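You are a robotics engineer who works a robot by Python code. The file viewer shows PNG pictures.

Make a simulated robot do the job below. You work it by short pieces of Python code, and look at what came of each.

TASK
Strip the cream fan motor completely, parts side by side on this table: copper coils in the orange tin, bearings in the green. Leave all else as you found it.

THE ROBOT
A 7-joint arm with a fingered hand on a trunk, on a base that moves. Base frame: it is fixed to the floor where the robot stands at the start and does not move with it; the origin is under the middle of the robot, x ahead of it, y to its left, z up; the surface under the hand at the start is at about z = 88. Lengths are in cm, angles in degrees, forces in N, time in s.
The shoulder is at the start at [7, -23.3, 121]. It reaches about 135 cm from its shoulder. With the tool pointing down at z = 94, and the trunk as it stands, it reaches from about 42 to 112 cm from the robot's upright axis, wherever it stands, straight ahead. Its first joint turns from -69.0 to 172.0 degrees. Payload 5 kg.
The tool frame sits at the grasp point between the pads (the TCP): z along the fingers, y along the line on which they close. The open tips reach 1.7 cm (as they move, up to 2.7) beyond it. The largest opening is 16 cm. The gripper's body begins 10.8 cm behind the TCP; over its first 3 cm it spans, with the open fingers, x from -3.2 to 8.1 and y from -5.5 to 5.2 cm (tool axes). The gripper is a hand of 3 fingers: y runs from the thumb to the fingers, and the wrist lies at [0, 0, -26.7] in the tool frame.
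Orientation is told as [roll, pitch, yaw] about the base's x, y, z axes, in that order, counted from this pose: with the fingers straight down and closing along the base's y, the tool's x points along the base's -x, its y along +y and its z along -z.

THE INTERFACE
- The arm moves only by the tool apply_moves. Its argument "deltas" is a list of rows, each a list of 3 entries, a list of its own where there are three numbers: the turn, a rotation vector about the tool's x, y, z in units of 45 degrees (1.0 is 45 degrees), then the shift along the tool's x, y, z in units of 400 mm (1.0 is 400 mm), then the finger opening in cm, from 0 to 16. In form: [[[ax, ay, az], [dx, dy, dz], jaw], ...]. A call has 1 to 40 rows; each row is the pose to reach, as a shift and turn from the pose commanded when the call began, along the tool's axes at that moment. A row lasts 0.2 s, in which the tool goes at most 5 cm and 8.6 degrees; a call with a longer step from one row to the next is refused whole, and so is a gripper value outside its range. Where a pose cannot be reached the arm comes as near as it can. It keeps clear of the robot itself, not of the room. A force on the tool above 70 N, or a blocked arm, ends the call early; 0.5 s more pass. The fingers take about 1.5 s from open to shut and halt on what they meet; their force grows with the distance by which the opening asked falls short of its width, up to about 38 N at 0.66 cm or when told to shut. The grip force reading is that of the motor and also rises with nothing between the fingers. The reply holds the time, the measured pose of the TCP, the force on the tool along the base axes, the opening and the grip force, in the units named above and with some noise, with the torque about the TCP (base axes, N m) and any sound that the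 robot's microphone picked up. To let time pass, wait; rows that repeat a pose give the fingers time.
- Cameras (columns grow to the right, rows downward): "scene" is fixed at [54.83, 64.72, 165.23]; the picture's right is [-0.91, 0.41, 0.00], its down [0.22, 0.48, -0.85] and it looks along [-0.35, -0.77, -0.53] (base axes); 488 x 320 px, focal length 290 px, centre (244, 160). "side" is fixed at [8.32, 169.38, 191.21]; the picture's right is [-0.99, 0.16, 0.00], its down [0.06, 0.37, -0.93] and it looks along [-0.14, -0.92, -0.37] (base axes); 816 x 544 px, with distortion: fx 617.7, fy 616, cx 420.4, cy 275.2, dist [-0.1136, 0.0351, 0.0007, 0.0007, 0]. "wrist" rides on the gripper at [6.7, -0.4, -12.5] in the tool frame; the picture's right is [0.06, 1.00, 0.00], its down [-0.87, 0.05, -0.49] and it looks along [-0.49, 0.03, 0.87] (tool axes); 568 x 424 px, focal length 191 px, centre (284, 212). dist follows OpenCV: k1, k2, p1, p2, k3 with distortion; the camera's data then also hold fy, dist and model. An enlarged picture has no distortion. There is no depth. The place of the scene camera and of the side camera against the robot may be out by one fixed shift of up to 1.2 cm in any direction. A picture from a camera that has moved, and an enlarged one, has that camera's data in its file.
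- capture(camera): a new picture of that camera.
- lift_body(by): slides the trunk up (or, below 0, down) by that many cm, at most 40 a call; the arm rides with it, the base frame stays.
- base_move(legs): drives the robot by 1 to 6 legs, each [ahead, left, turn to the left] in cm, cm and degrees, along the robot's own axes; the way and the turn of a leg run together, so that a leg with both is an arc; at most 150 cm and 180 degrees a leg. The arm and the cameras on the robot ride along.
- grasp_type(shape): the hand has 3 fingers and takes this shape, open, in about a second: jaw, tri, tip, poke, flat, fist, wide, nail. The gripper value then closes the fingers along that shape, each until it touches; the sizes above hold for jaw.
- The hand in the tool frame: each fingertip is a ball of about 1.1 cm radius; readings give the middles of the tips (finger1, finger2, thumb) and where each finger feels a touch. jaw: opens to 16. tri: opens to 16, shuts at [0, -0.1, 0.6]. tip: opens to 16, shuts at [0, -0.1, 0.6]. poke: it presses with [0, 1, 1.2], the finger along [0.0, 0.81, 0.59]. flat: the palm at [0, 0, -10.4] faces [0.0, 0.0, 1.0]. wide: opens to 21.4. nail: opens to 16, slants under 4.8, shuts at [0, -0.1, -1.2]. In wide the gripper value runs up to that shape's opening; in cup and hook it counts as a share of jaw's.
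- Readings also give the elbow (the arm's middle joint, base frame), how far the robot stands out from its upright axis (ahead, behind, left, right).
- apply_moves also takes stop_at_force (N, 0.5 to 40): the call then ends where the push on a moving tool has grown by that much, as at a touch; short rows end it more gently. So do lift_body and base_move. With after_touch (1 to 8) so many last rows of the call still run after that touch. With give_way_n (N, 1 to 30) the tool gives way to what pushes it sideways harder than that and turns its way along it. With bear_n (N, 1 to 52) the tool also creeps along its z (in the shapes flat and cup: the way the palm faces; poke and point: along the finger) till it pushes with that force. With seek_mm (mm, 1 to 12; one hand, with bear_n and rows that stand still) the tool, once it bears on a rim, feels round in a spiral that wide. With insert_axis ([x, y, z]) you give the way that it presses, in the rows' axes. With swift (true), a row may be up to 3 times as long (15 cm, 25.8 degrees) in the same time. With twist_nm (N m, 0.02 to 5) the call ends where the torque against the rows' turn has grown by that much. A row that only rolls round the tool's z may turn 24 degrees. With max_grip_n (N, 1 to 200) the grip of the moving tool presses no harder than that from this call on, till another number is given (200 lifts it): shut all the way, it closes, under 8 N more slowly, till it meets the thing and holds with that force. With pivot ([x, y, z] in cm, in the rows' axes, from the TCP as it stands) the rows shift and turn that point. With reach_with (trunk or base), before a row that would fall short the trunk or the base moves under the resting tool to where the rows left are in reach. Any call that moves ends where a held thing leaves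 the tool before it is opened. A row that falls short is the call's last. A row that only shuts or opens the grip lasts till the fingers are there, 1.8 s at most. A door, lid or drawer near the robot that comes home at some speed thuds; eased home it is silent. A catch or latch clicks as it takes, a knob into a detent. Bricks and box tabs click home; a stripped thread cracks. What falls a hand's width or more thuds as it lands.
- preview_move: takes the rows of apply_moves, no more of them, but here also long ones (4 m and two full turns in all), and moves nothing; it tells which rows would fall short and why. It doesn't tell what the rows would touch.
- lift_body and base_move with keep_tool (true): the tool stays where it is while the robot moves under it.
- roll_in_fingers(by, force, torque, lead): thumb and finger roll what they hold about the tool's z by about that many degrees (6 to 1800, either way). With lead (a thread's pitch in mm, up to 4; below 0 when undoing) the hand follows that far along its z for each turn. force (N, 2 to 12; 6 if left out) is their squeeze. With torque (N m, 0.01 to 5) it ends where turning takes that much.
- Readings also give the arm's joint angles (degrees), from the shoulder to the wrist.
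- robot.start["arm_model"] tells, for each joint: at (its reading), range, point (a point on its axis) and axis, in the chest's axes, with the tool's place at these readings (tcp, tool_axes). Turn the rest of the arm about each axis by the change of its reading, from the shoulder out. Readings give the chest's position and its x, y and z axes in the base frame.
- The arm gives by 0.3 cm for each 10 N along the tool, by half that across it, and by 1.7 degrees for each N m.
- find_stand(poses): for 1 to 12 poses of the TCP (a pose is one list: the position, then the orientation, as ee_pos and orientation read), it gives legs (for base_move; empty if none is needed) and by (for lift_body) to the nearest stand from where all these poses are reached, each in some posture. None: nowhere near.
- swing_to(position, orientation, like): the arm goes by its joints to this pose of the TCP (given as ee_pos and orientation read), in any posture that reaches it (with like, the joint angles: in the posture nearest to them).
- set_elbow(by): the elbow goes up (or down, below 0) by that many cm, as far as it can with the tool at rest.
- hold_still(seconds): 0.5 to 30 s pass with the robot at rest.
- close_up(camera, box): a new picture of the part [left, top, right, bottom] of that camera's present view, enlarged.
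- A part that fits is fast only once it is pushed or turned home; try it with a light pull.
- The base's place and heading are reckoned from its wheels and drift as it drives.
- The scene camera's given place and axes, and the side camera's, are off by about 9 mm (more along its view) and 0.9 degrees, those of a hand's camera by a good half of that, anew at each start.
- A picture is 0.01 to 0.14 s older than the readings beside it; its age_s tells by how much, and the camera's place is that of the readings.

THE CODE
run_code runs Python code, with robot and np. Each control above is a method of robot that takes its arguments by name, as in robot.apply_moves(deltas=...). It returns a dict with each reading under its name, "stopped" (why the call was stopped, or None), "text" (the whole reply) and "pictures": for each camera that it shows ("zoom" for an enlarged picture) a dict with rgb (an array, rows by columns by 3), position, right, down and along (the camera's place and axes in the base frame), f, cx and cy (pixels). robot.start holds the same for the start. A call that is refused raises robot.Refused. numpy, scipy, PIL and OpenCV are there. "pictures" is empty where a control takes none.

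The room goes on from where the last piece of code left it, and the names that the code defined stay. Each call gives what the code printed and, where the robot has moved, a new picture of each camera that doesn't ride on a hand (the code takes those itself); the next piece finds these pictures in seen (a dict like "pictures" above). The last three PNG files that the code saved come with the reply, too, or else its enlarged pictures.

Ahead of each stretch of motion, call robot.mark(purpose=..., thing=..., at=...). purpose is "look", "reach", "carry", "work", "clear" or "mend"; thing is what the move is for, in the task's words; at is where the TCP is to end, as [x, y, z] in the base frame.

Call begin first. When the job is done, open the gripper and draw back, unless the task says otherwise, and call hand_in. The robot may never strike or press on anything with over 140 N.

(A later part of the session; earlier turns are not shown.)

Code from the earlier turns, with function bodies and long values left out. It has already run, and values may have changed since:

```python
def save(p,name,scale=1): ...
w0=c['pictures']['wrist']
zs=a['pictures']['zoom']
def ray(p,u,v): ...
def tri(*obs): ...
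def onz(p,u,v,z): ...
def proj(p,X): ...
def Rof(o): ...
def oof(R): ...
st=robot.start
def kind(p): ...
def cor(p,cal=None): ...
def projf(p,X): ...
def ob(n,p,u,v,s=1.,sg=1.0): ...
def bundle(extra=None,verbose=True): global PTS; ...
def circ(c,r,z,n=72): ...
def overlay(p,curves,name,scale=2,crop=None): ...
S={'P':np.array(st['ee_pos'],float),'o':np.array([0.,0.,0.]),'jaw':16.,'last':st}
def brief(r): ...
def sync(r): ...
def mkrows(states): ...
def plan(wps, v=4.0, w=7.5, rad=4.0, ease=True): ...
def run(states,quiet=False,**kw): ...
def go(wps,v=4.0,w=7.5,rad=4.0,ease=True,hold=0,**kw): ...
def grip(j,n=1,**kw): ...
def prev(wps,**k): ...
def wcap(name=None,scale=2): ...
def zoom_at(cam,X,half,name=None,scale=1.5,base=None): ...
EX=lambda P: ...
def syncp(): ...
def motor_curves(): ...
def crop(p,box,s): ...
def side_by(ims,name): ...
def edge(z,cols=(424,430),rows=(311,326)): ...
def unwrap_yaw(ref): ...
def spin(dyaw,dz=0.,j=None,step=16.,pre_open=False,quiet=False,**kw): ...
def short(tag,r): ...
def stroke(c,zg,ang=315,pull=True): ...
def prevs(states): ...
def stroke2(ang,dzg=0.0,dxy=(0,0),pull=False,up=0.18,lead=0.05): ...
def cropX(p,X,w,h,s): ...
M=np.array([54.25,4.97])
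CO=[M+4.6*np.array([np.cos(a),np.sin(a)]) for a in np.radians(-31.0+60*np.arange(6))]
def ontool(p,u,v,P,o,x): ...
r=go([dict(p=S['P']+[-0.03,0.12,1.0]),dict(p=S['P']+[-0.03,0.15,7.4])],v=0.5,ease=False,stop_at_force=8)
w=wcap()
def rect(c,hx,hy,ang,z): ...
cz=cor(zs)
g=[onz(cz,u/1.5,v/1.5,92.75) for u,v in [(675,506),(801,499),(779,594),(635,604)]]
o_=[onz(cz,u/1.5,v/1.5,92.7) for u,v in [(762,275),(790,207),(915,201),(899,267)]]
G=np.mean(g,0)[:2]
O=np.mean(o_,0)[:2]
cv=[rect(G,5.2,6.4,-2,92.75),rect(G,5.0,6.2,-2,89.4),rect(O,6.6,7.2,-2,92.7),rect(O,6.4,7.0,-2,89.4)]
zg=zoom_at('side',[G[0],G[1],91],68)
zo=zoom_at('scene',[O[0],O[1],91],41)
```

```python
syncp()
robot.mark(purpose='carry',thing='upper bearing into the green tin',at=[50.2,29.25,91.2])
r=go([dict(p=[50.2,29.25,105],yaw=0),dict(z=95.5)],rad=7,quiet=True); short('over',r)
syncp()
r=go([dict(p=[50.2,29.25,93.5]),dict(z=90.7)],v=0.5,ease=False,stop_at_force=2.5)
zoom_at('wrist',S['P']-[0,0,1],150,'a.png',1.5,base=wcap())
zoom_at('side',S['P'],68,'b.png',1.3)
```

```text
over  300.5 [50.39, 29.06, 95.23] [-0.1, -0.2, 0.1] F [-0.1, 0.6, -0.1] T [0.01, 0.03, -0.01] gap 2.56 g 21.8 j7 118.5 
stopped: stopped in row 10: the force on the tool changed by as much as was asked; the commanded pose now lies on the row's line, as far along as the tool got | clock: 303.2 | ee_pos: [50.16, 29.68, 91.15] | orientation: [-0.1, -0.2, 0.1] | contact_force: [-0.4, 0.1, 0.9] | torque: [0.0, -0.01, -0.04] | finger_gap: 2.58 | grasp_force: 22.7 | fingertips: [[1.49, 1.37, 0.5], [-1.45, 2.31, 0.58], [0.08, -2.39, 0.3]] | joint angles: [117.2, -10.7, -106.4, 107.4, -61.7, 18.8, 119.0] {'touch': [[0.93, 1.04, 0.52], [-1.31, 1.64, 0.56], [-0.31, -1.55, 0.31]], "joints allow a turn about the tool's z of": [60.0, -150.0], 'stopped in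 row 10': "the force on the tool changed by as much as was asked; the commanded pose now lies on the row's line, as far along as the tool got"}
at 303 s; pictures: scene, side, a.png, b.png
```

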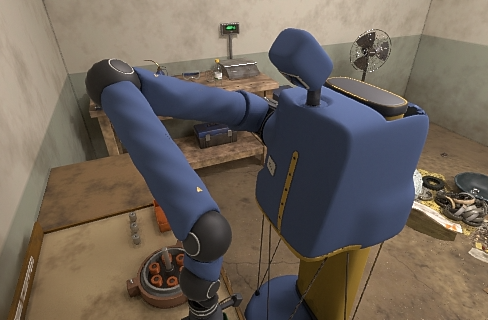

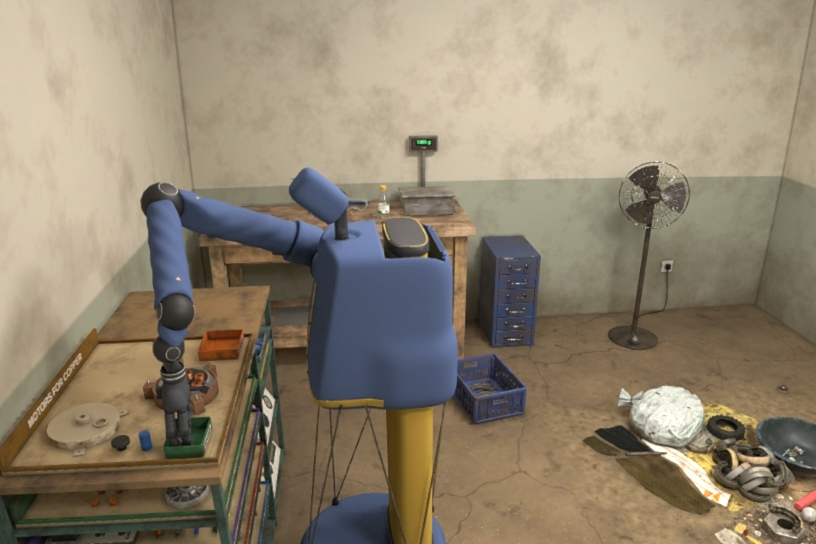

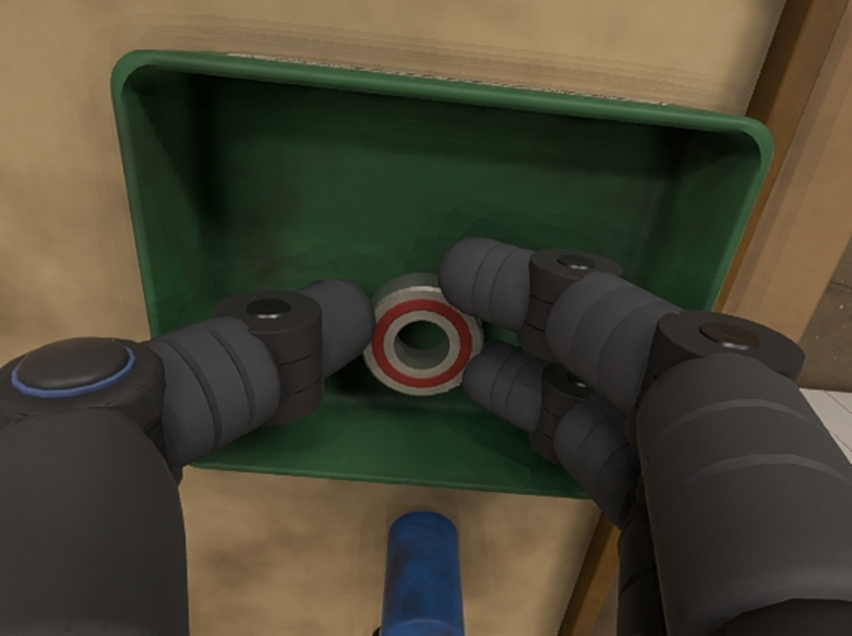

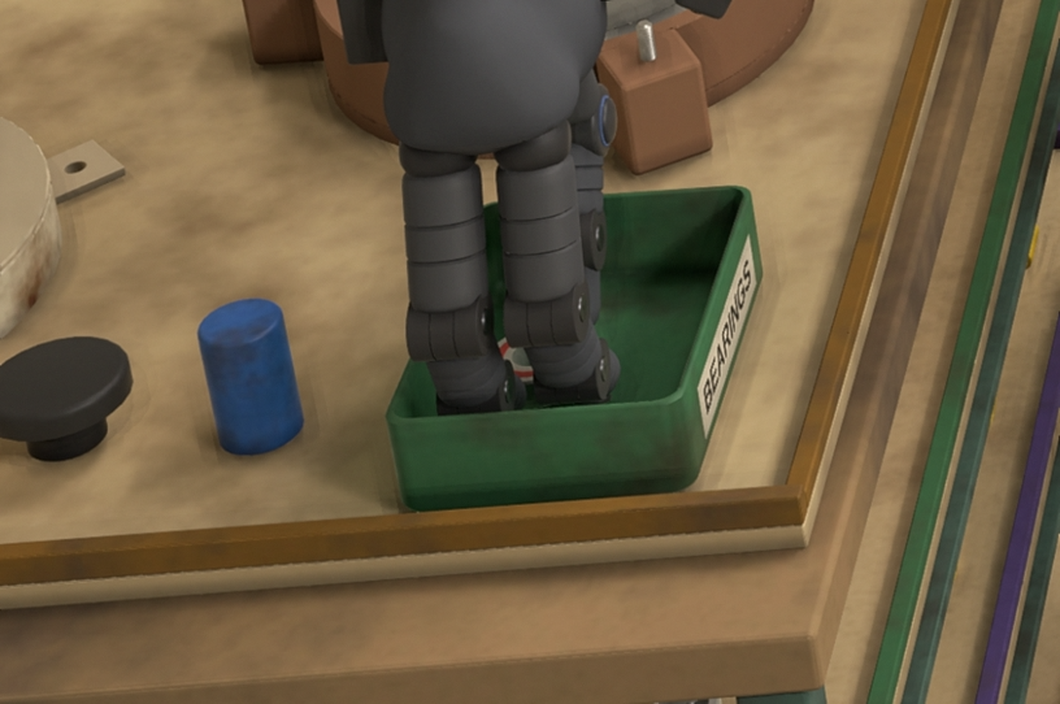

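```python
print('open geometry')
for n,(u,v),x in [('th k1',(300,376),1.3),('th k2',(270,432),1.5),('f k1',(843,369),2.8),('f k2',(891,427),2.9)]:
    print(n,ontool(w0,u/2,v/2,st['ee_pos'],st['orientation'],x))
robot.mark(purpose='clear',thing='upper bearing',at=[50.2,29.5,97])
r=grip(3.5,quiet=True)
robot.mark(purpose='reach',thing='grey rotor ring',at=[M[0],M[1],94.8])
r=go([dict(p=[50.2,29.5,97],r=1,v=3),dict(p=[51,24,107],j=8),dict(p=[M[0],M[1],107],yaw=-1,j=16,r=3),dict(z=97)],rad=4)
cc_=robot.capture(camera='wrist'); print(cc_.keys()); w=cc_['pictures']['wrist']
overlay(w,[circ(M,7.3,94.3),circ(M,6.8,94.3),circ(M,8.5,93.12),circ(M,9.35,93.12)],'a.png',2.4)
zoom_at('side',[M[0],M[1],95],68,'b.png',1.3); zoom_at('side',[G[0],G[1],91],68,'c.png',1)
```

```text
open geometry
th k1 [ 1.3  -8.33 -2.27]
th k2 [ 1.5 -6.8 -5.8]
f k1 [ 2.8   8.14 -2.32]
f k2 [ 2.9   6.63 -6.22]
stopped: None | clock: 308.5 | ee_pos: [54.01, 4.84, 97.0] | orientation: [-0.1, 0.1, -0.8] | contact_force: [0.5, 0.3, 0.2] | torque: [-0.03, 0.04, -0.03] | finger_gap: 16.02 | grasp_force: 0.0 | fingertips: [[1.53, 9.17, 0.57], [-1.58, 8.92, 0.75], [-0.03, -9.15, 0.46]] | joint angles: [121.6, 15.9, -108.1, 126.1, -65.1, 19.1, 110.4] {"joints allow a turn about the tool's z of": [60.0, -280.0]}
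dict_keys(['stopped', 'text', 'taken', 'pictures'])
at 309 s; pictures: scene, side, a.png, b.png, c.png
```

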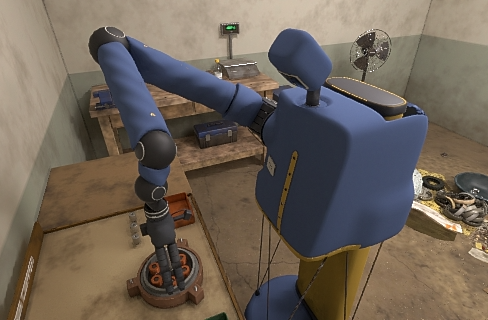

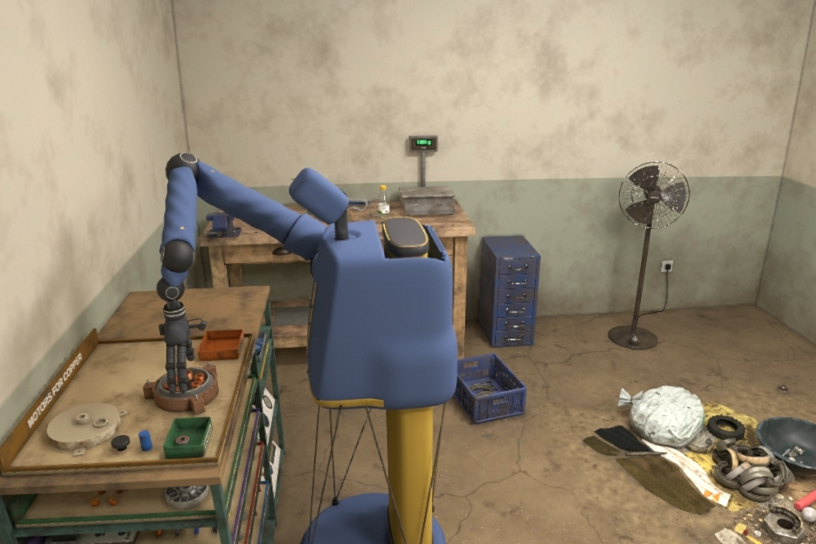

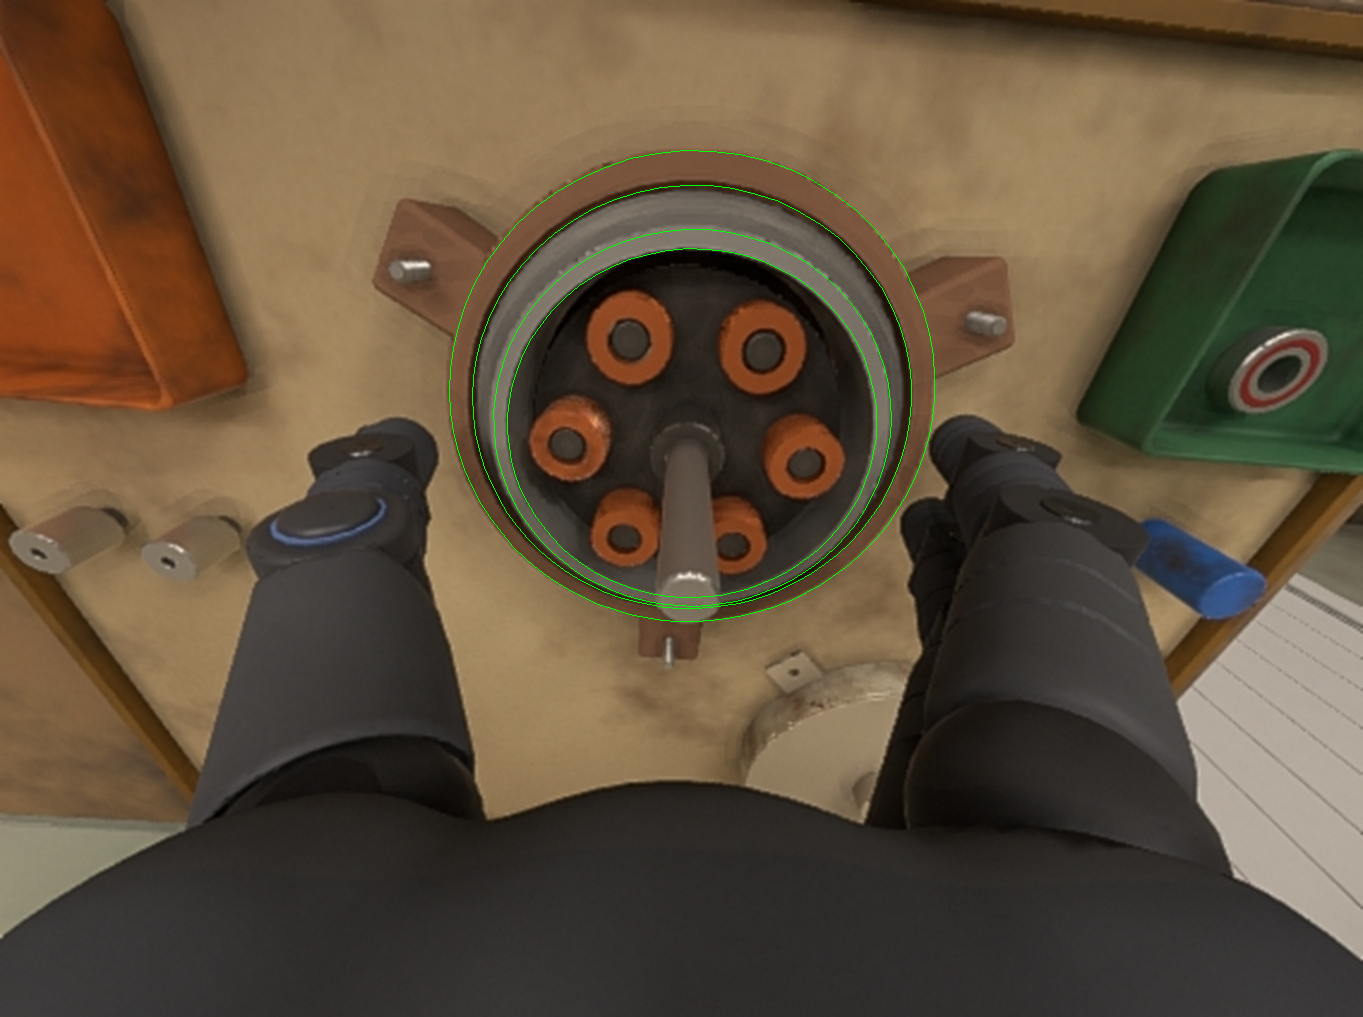

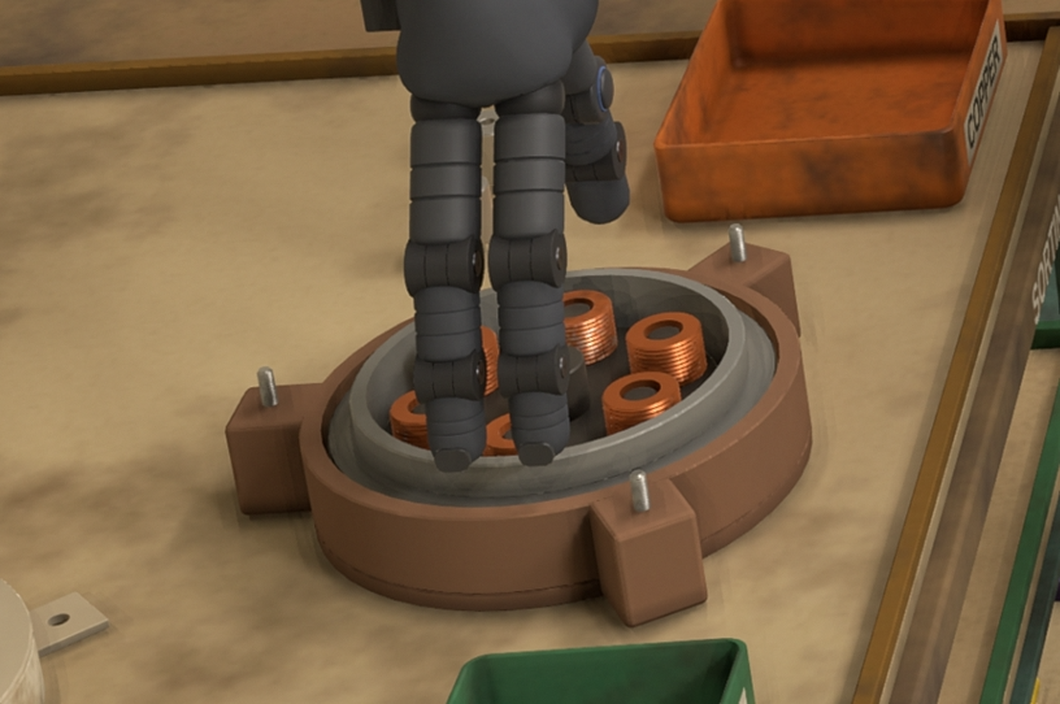

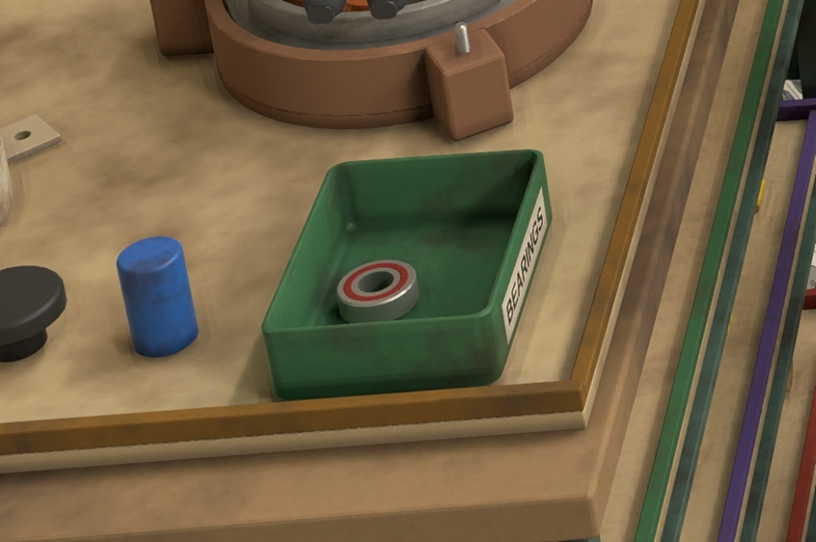

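```python
r=go([dict(p=[54.3,5.0,95.4],j=15.6)],v=1.2,quiet=True); short('down',r)
r=go([dict(z=94.2)],v=0.2,ease=False,stop_at_force=3.0)
r=run([np.r_[S['P']-[0,0,0.08],S['o'],0]]*2,max_grip_n=20)
w=wcap('a.png',2)
zoom_at('side',[M[0],M[1],95],68,'b.png',1.3)
```

```text
down  309.4 [54.25, 4.89, 95.4] [-0.2, 0.1, -0.8] F [0.8, 0.4, -0.2] T [-0.02, -0.03, -0.02] gap 15.78 g 0.0 j7 110.4 
stopped: stopped in row 6: the force on the tool changed by as much as was asked; the commanded pose now lies on the row's line, as far along as the tool got | clock: 311.1 | ee_pos: [54.27, 4.8, 94.8] | orientation: [-0.1, 0.1, -0.9] | contact_force: [0.3, -1.0, -0.2] | torque: [0.0, -0.03, -0.01] | finger_gap: 15.44 | grasp_force: 0.1 | fingertips: [[1.53, 8.74, 0.61], [-1.51, 8.89, 0.57], [0.0, -9.14, 0.5]] | joint angles: [119.6, 15.5, -109.0, 125.9, -65.0, 16.8, 110.3] {'touch': [None, None, [0.02, -9.03, 1.56]], "joints allow a turn about the tool's z of": [60.0, -280.0], 'stopped in row 6': "the force on the tool changed by as much as was asked; the commanded pose now lies on the row's line, as far along as the tool got"}
stopped: None | clock: 312.0 | ee_pos: [54.23, 4.79, 94.81] | orientation: [-0.1, 0.1, -0.9] | contact_force: [-0.7, -0.7, 0.9] | torque: [0.08, 0.01, 0.02] | finger_gap: 14.25 | grasp_force: 14.3 | fingertips: [[1.46, 8.29, 0.62], [-1.48, 8.29, 0.59], [0.06, -8.29, 0.5]] | joint angles: [119.6, 15.5, -109.0, 126.0, -65.0, 16.8, 110.4] {'touch': [[1.51, 8.33, 1.22], [-1.36, 7.42, 0.5], [-0.04, -7.72, 0.8]], "joints allow a turn about the tool's z of": [60.0, -280.0]}
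at 312 s; pictures: scene, side, a.png, b.png
```

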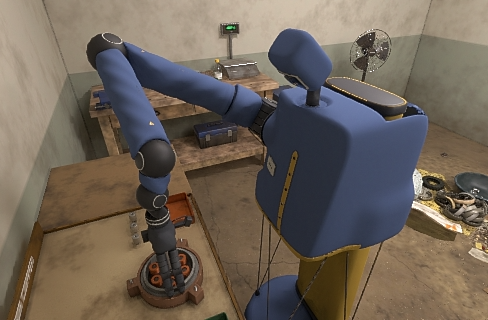

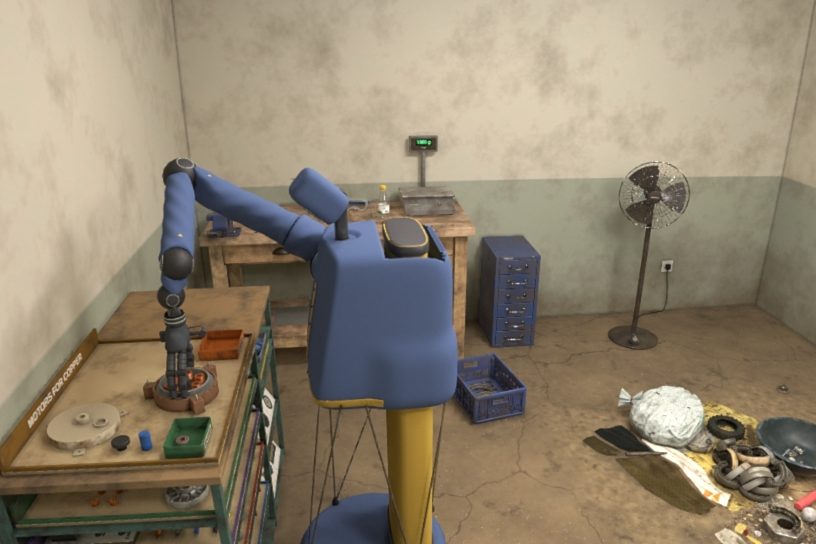

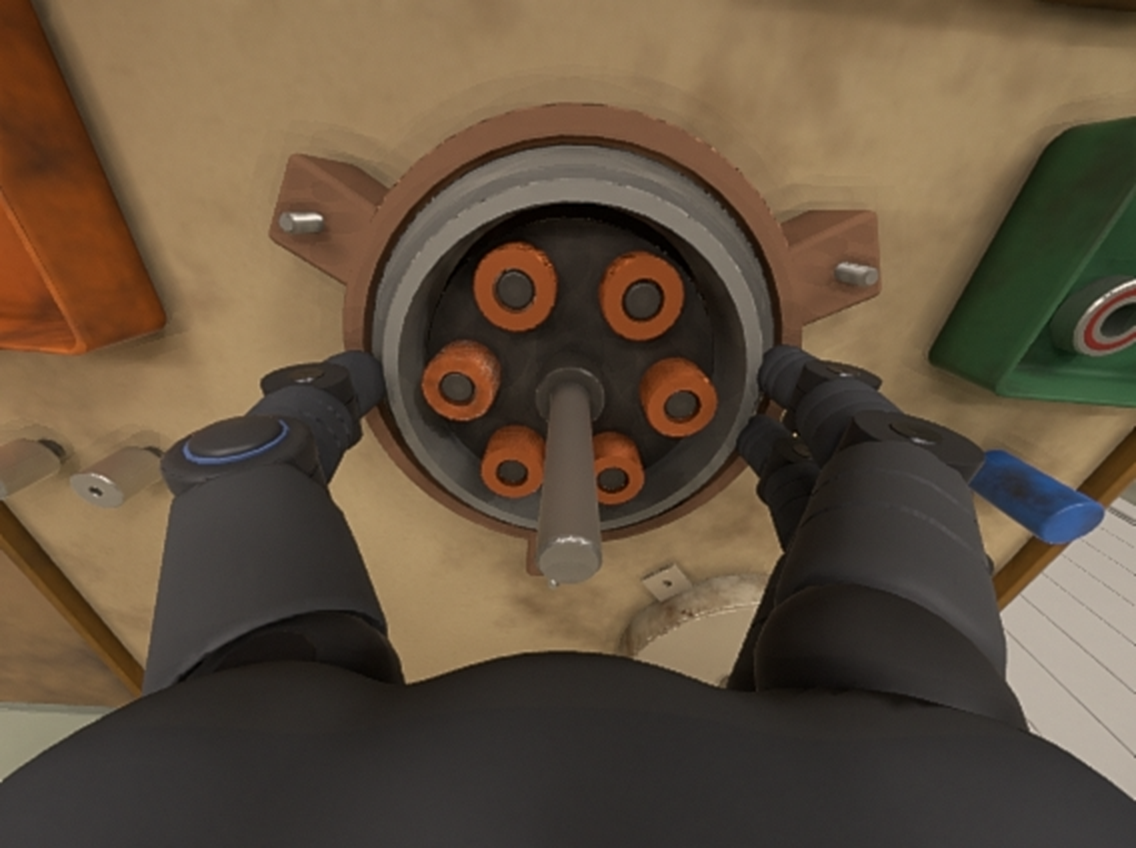

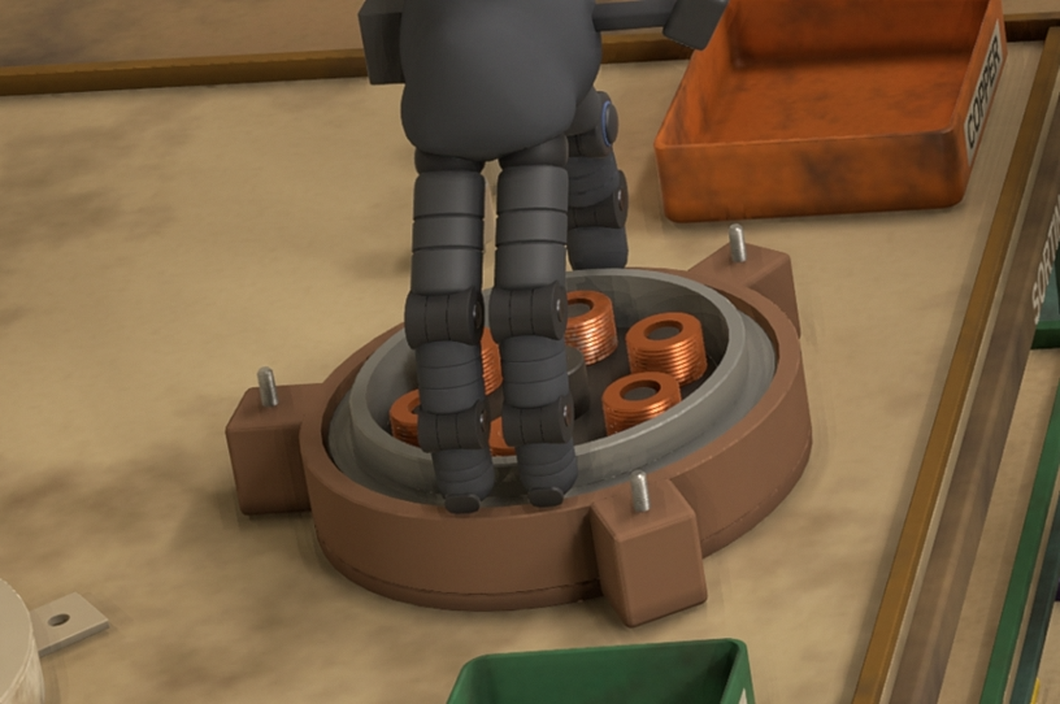

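```python
robot.mark(purpose='work',thing='grey rotor ring: lift it out of the housing',at=[54.25,4.85,108])
r=go([dict(z=S['P'][2]+1.6)],v=0.25,ease=False,stop_at_force=14)
w=wcap('a.png',2)
zoom_at('side',[M[0],M[1],95],68,'b.png',1.3)
```

```text
stopped: None | clock: 313.8 | ee_pos: [54.29, 4.85, 96.41] | orientation: [-0.1, 0.1, -0.8] | contact_force: [0.4, 0.4, -8.0] | torque: [0.02, 0.02, 0.02] | finger_gap: 13.95 | grasp_force: 19.6 | fingertips: [[1.5, 8.01, 0.54], [-1.45, 7.83, 0.7], [-0.03, -8.25, 0.6]] | joint angles: [120.7, 15.9, -108.0, 125.8, -65.6, 18.5, 110.1] {'touch': [[1.4, 7.07, 0.63], [-1.45, 7.18, 0.71], [-0.14, -7.37, 0.67]], "joints allow a turn about the tool's z of": [60.0, -280.0]}
at 314 s; pictures: scene, side, a.png, b.png
```

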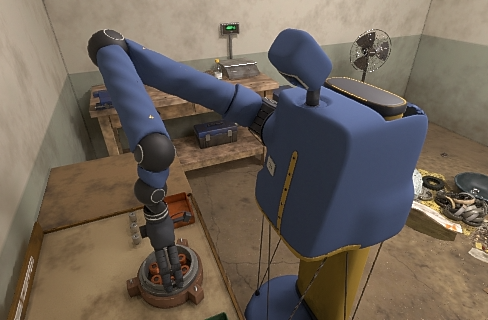

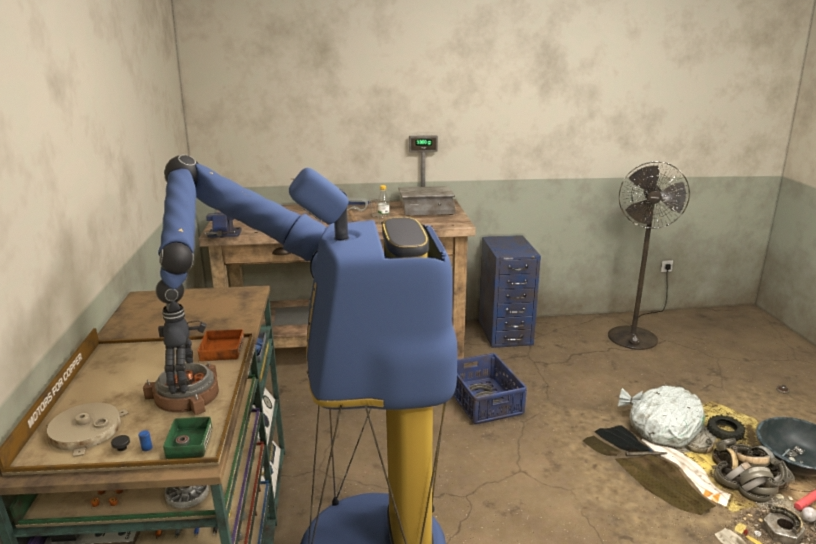

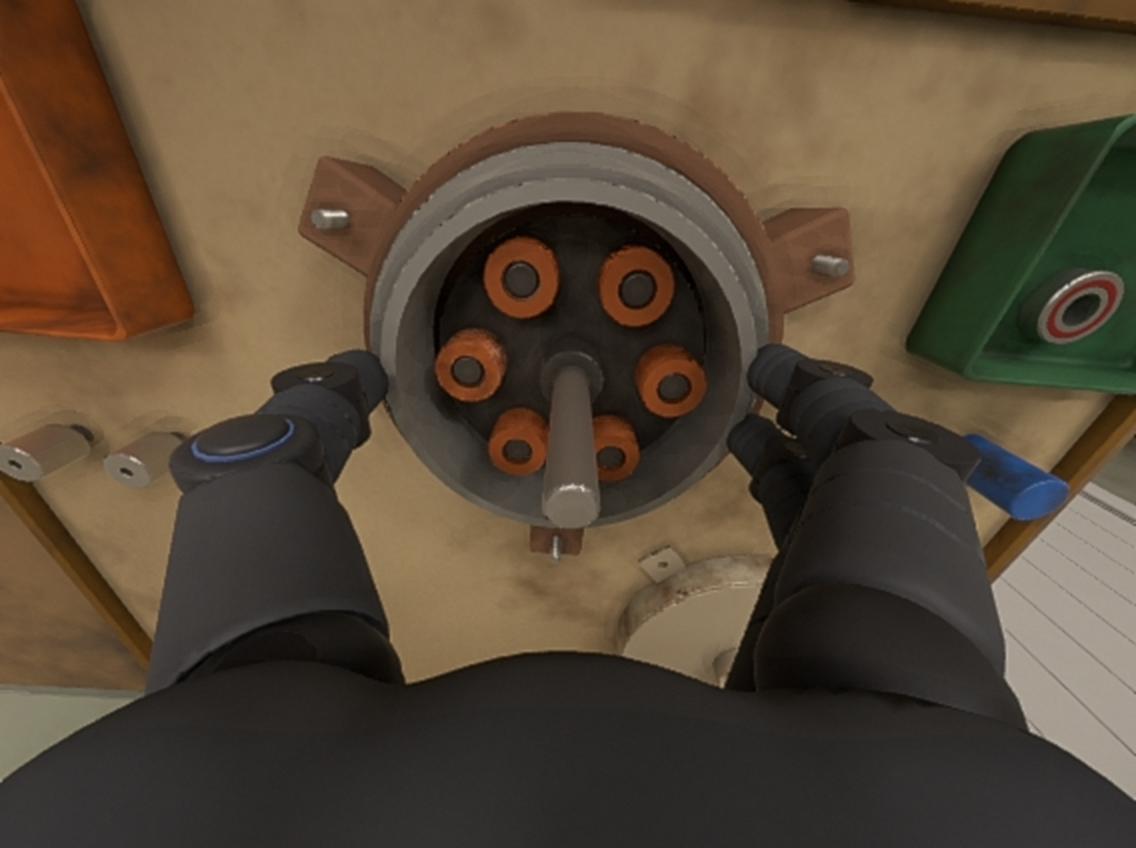

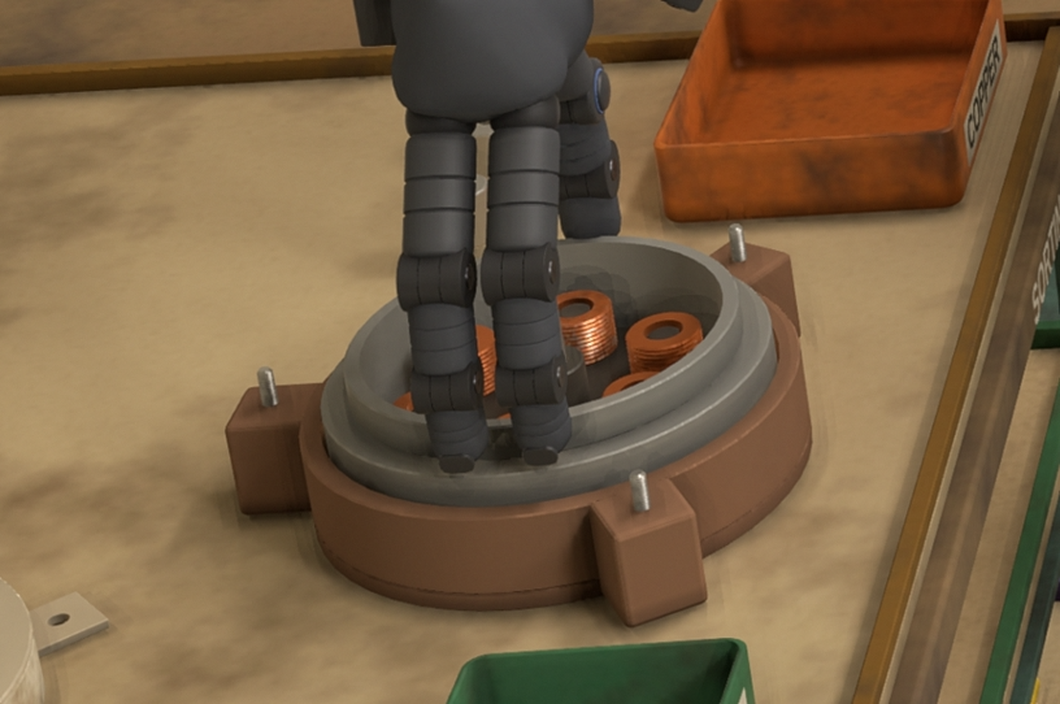

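```python
def wz_box(box): return robot.close_up(camera='wrist',box=box)['pictures']['zoom']
rb=[150,60,420,262]
r0=wz_box(rb)
r=go([dict(z=S['P'][2]+3.6)],v=0.5,ease=False,stop_at_force=8,max_grip_n=24)
r1=wz_box(rb)
side_by([crop(z,(0,0,568,424),1) for z in (r0,r1)],'a.png')
for z in (r0,r1):
    g=np.asarray(z['rgb'],float).mean(2)[10:110,275:293].mean(1); d=np.abs(np.diff(g)); idx=[i for i in range(1,len(d)-1) if d[i]>5 and d[i]>=d[i-1] and d[i]>d[i+1]]
    print([(round(10+float((d[i-1:i+2]*np.arange(i-1,i+2)).sum()/d[i-1:i+2].sum()),2),int(d[i])) for i in idx])
zoom_at('side',[M[0],M[1],96],68,'b.png',1.3)
```

```text
stopped: None | clock: 315.9 | ee_pos: [54.13, 4.94, 99.96] | orientation: [-0.1, 0.1, -0.8] | contact_force: [0.2, 0.2, -6.2] | torque: [-0.01, 0.0, 0.0] | finger_gap: 13.89 | grasp_force: 23.9 | fingertips: [[1.46, 7.74, 0.63], [-1.45, 7.83, 0.7], [-0.03, -8.25, 0.6]] | joint angles: [123.2, 16.6, -106.2, 125.4, -66.6, 22.1, 109.8] {'touch': [[1.38, 7.07, 0.62], [-1.46, 7.23, 0.71], [-0.12, -7.37, 0.7]], "joints allow a turn about the tool's z of": [60.0, -280.0]}
[(19.88, 14), (22.65, 33), (25.67, 13), (35.93, 6), (43.34, 9), (60.01, 25), (63.02, 8), (84.36, 67), (98.17, 10), (101.06, 7)]
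[(12.16, 18), (13.98, 11), (22.77, 17), (25.75, 12), (36.0, 6), (43.4, 7), (60.06, 27), (62.99, 6), (84.19, 55), (101.94, 7)]
at 316 s; pictures: scene, side, a.png, b.png
```

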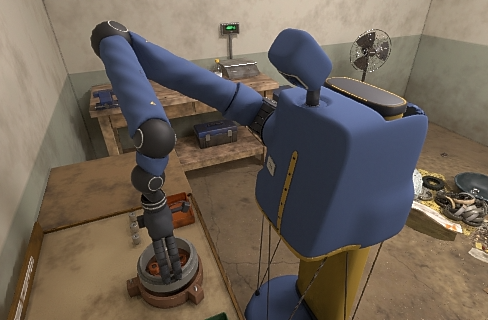

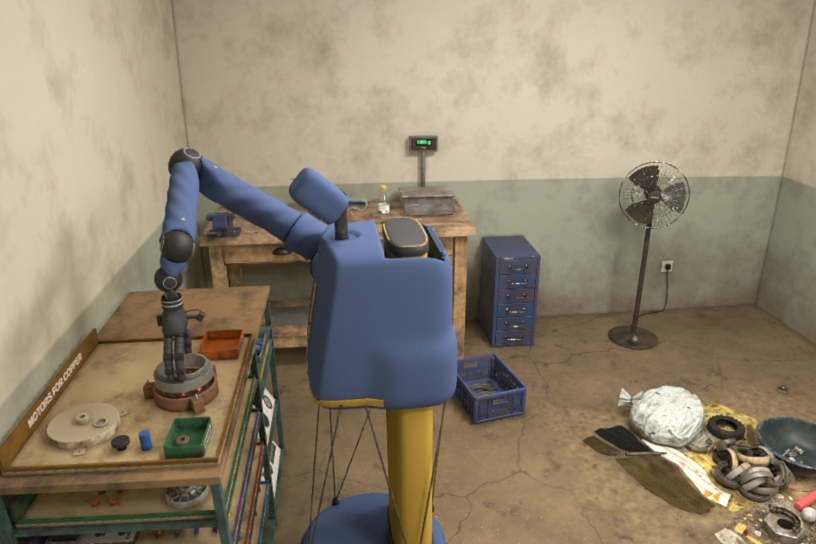

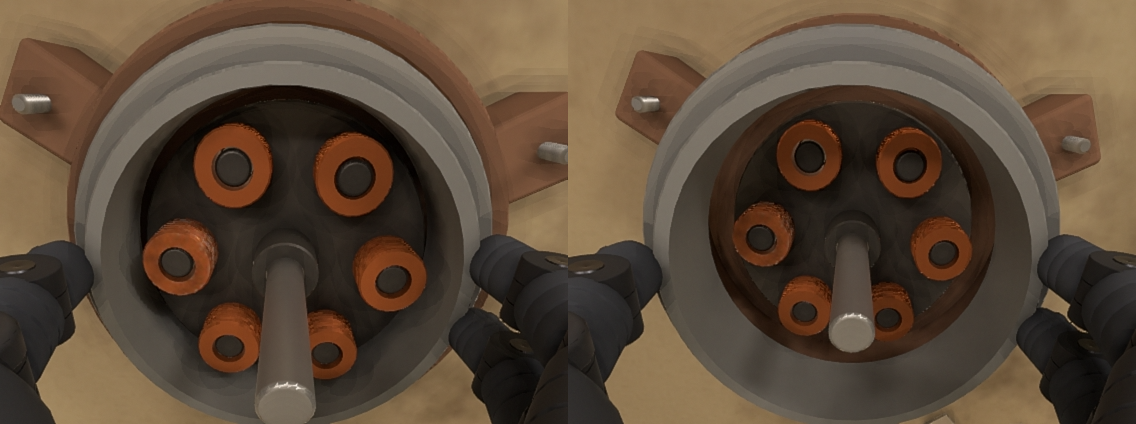

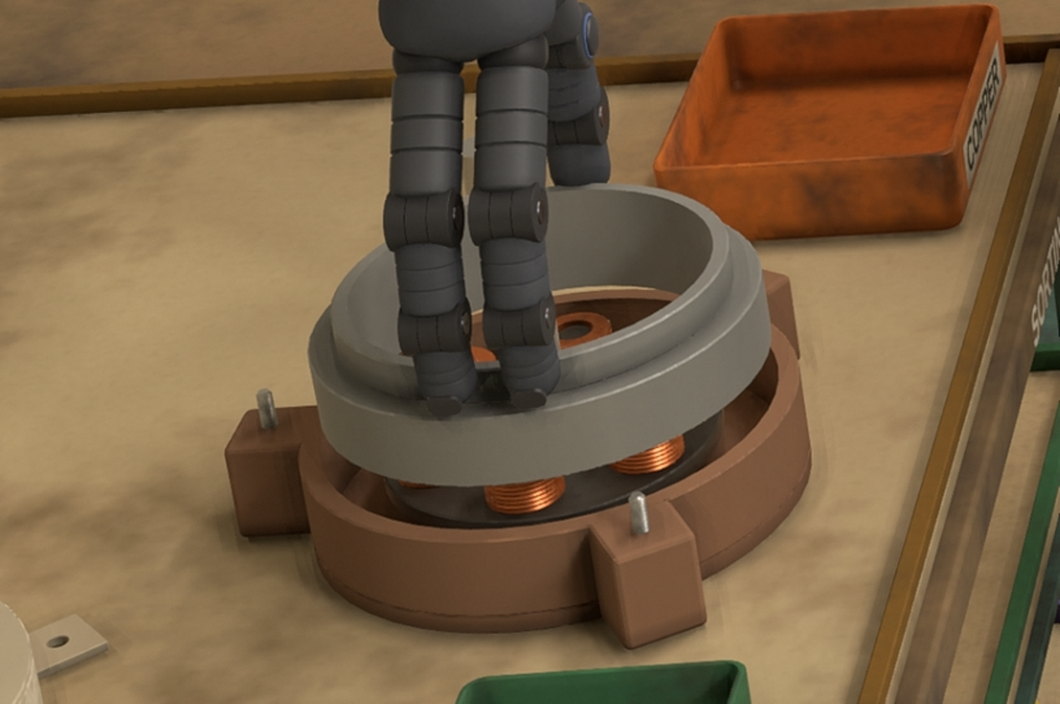

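```python
syncp()
robot.mark(purpose='carry',thing='grey rotor ring to the table',at=[80,-19.5,94.2])
r=go([dict(z=109.5,r=3,v=2),dict(p=[73,-13,109],r=6),dict(p=[80,-19.5,102],r=3),dict(z=95.3,v=2)],v=2.8)
r=go([dict(z=93.2)],v=0.25,ease=False,stop_at_force=7.5)
zoom_at('side',[80,-19.5,92],68,'a.png',1.3)
zi=zoom_at('side',[M[0],M[1],94],68,'b.png',1.6); zj=zoom_at('scene',[M[0],M[1],94],41,'c.png',2.5)
```

```text
stopped: stopped in row 4: the held thing left the tool; the commanded pose is now the measured one | clock: 316.9 | ee_pos: [54.16, 4.78, 103.08] | orientation: [0.2, -0.2, -0.9] | contact_force: [0.1, 0.1, 0.9] | torque: [0.01, 0.04, -0.01] | finger_gap: 6.13 | grasp_force: 24.2 | fingertips: [[1.46, 4.15, 0.55], [-1.47, 4.28, 0.57], [-0.05, -3.96, 0.46]] | joint angles: [125.1, 17.5, -104.3, 125.0, -67.7, 25.1, 109.2] {"joints allow a turn about the tool's z of": [60.0, -280.0], 'stopped in row 4': 'the held thing left the tool; the commanded pose is now the measured one'}
stopped: stopped in row 13: the force on the tool changed by as much as was asked; the commanded pose now lies on the row's line, as far along as the tool got | clock: 320.1 | ee_pos: [54.09, 4.63, 100.27] | orientation: [0.2, -0.3, -1.0] | contact_force: [1.4, -1.1, 2.0] | torque: [0.0, 0.0, 0.01] | finger_gap: 0.37 | grasp_force: 22.3 | fingertips: [[1.47, 0.2, 0.28], [-1.46, 1.27, 0.6], [0.04, -1.01, 0.36]] | joint angles: [122.8, 17.0, -105.2, 125.7, -67.4, 22.0, 109.9] {'touch': [None, [-0.96, 0.92, 0.63], [0.03, -0.1, 0.34]], "joints allow a turn about the tool's z of": [60.0, -280.0], 'stopped in row 13': "the force on the tool changed by as much as was asked; the commanded pose now lies on the row's line, as far along as the tool got"}
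at 320 s; pictures: scene, side, a.png, b.png, c.png
```

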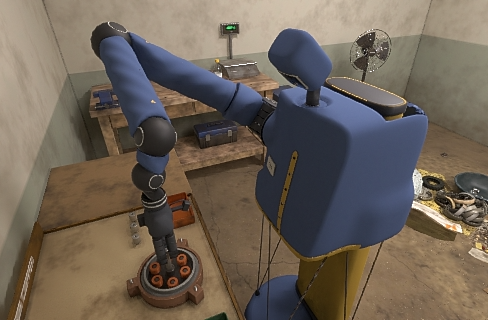

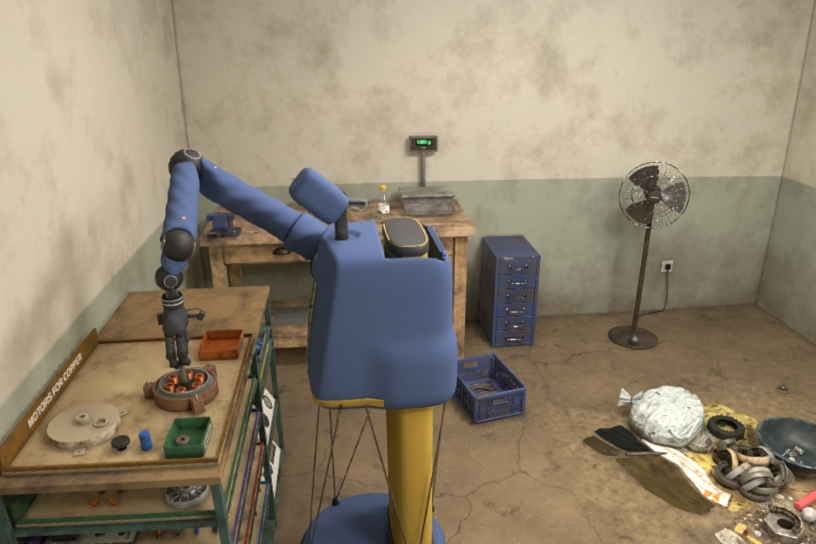

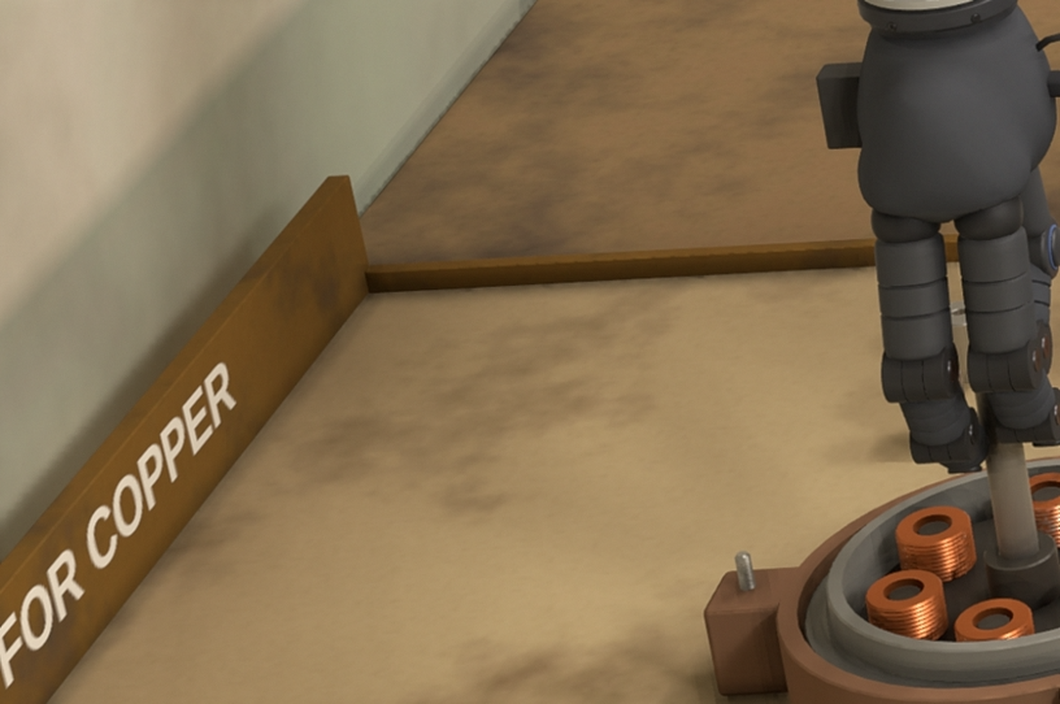

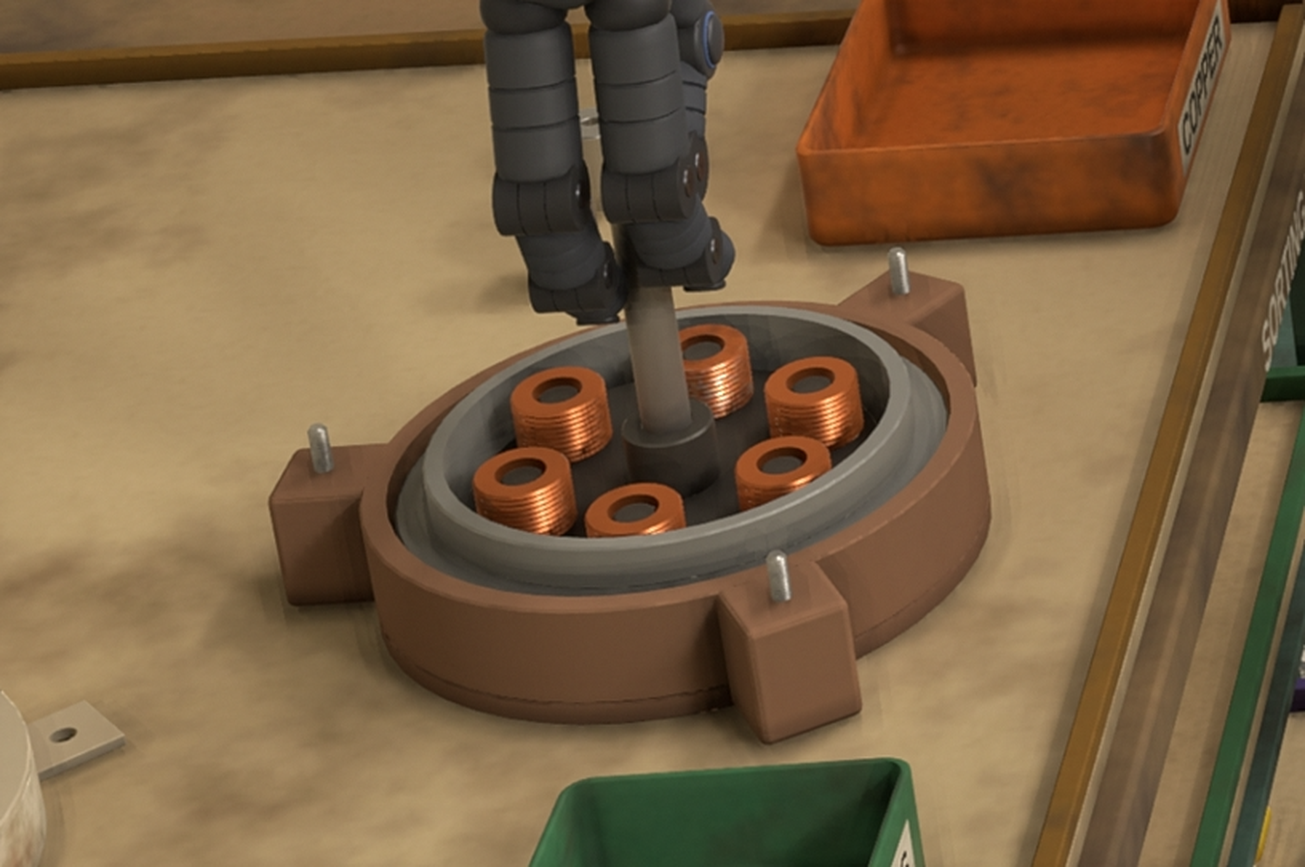

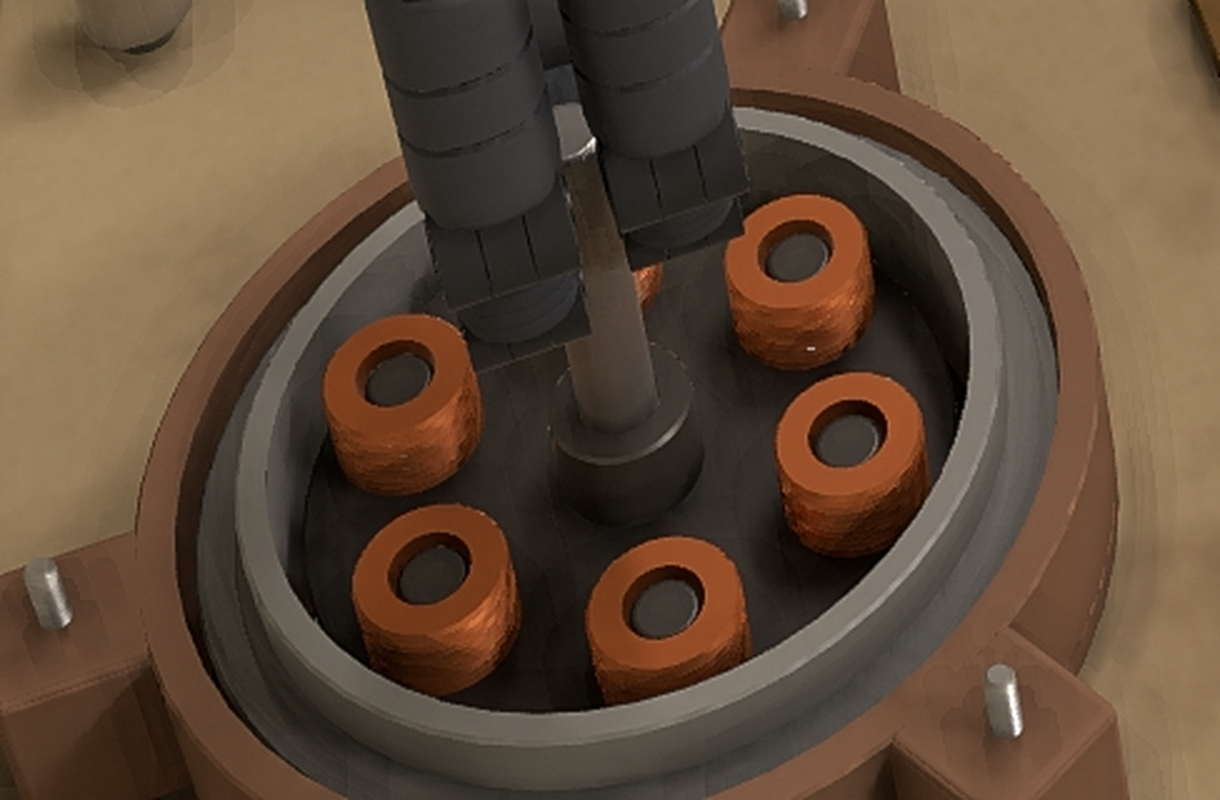

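```python
class Halt(Exception): pass
def must(r):
    if r['stopped']: raise Halt(r['stopped'])
    return r
robot.mark(purpose='mend',thing='grey rotor ring: grip it again, deeper',at=[54.25,4.9,94.6])
r=robot.grasp_type(shape='jaw'); brief(r); sync(r); S['jaw']=16
w=wcap(); overlay(w,[circ(M,7.3,94.3),circ(M,6.8,94.3),circ(M,8.5,93.12),circ(M,9.35,93.12)]+[circ(c,1.4,94.12) for c in CO],'a.png',2.4)
zi=zoom_at('side',[M[0],M[1],94],68,'b.png',1.6)
```

```text
stopped: None | clock: 321.0 | ee_pos: [54.05, 4.67, 100.25] | orientation: [0.2, -0.2, -0.9] | contact_force: [0.5, 0.3, -0.2] | torque: [0.02, 0.0, 0.0] | finger_gap: 15.91 | grasp_force: 0.0 | fingertips: [[1.43, 8.9, 0.72], [-1.52, 8.0, 0.97], [-0.02, -8.71, 0.58]] | joint angles: [122.8, 17.0, -105.2, 125.7, -67.4, 22.0, 109.9] {}
at 321 s; pictures: scene, side, a.png, b.png
```

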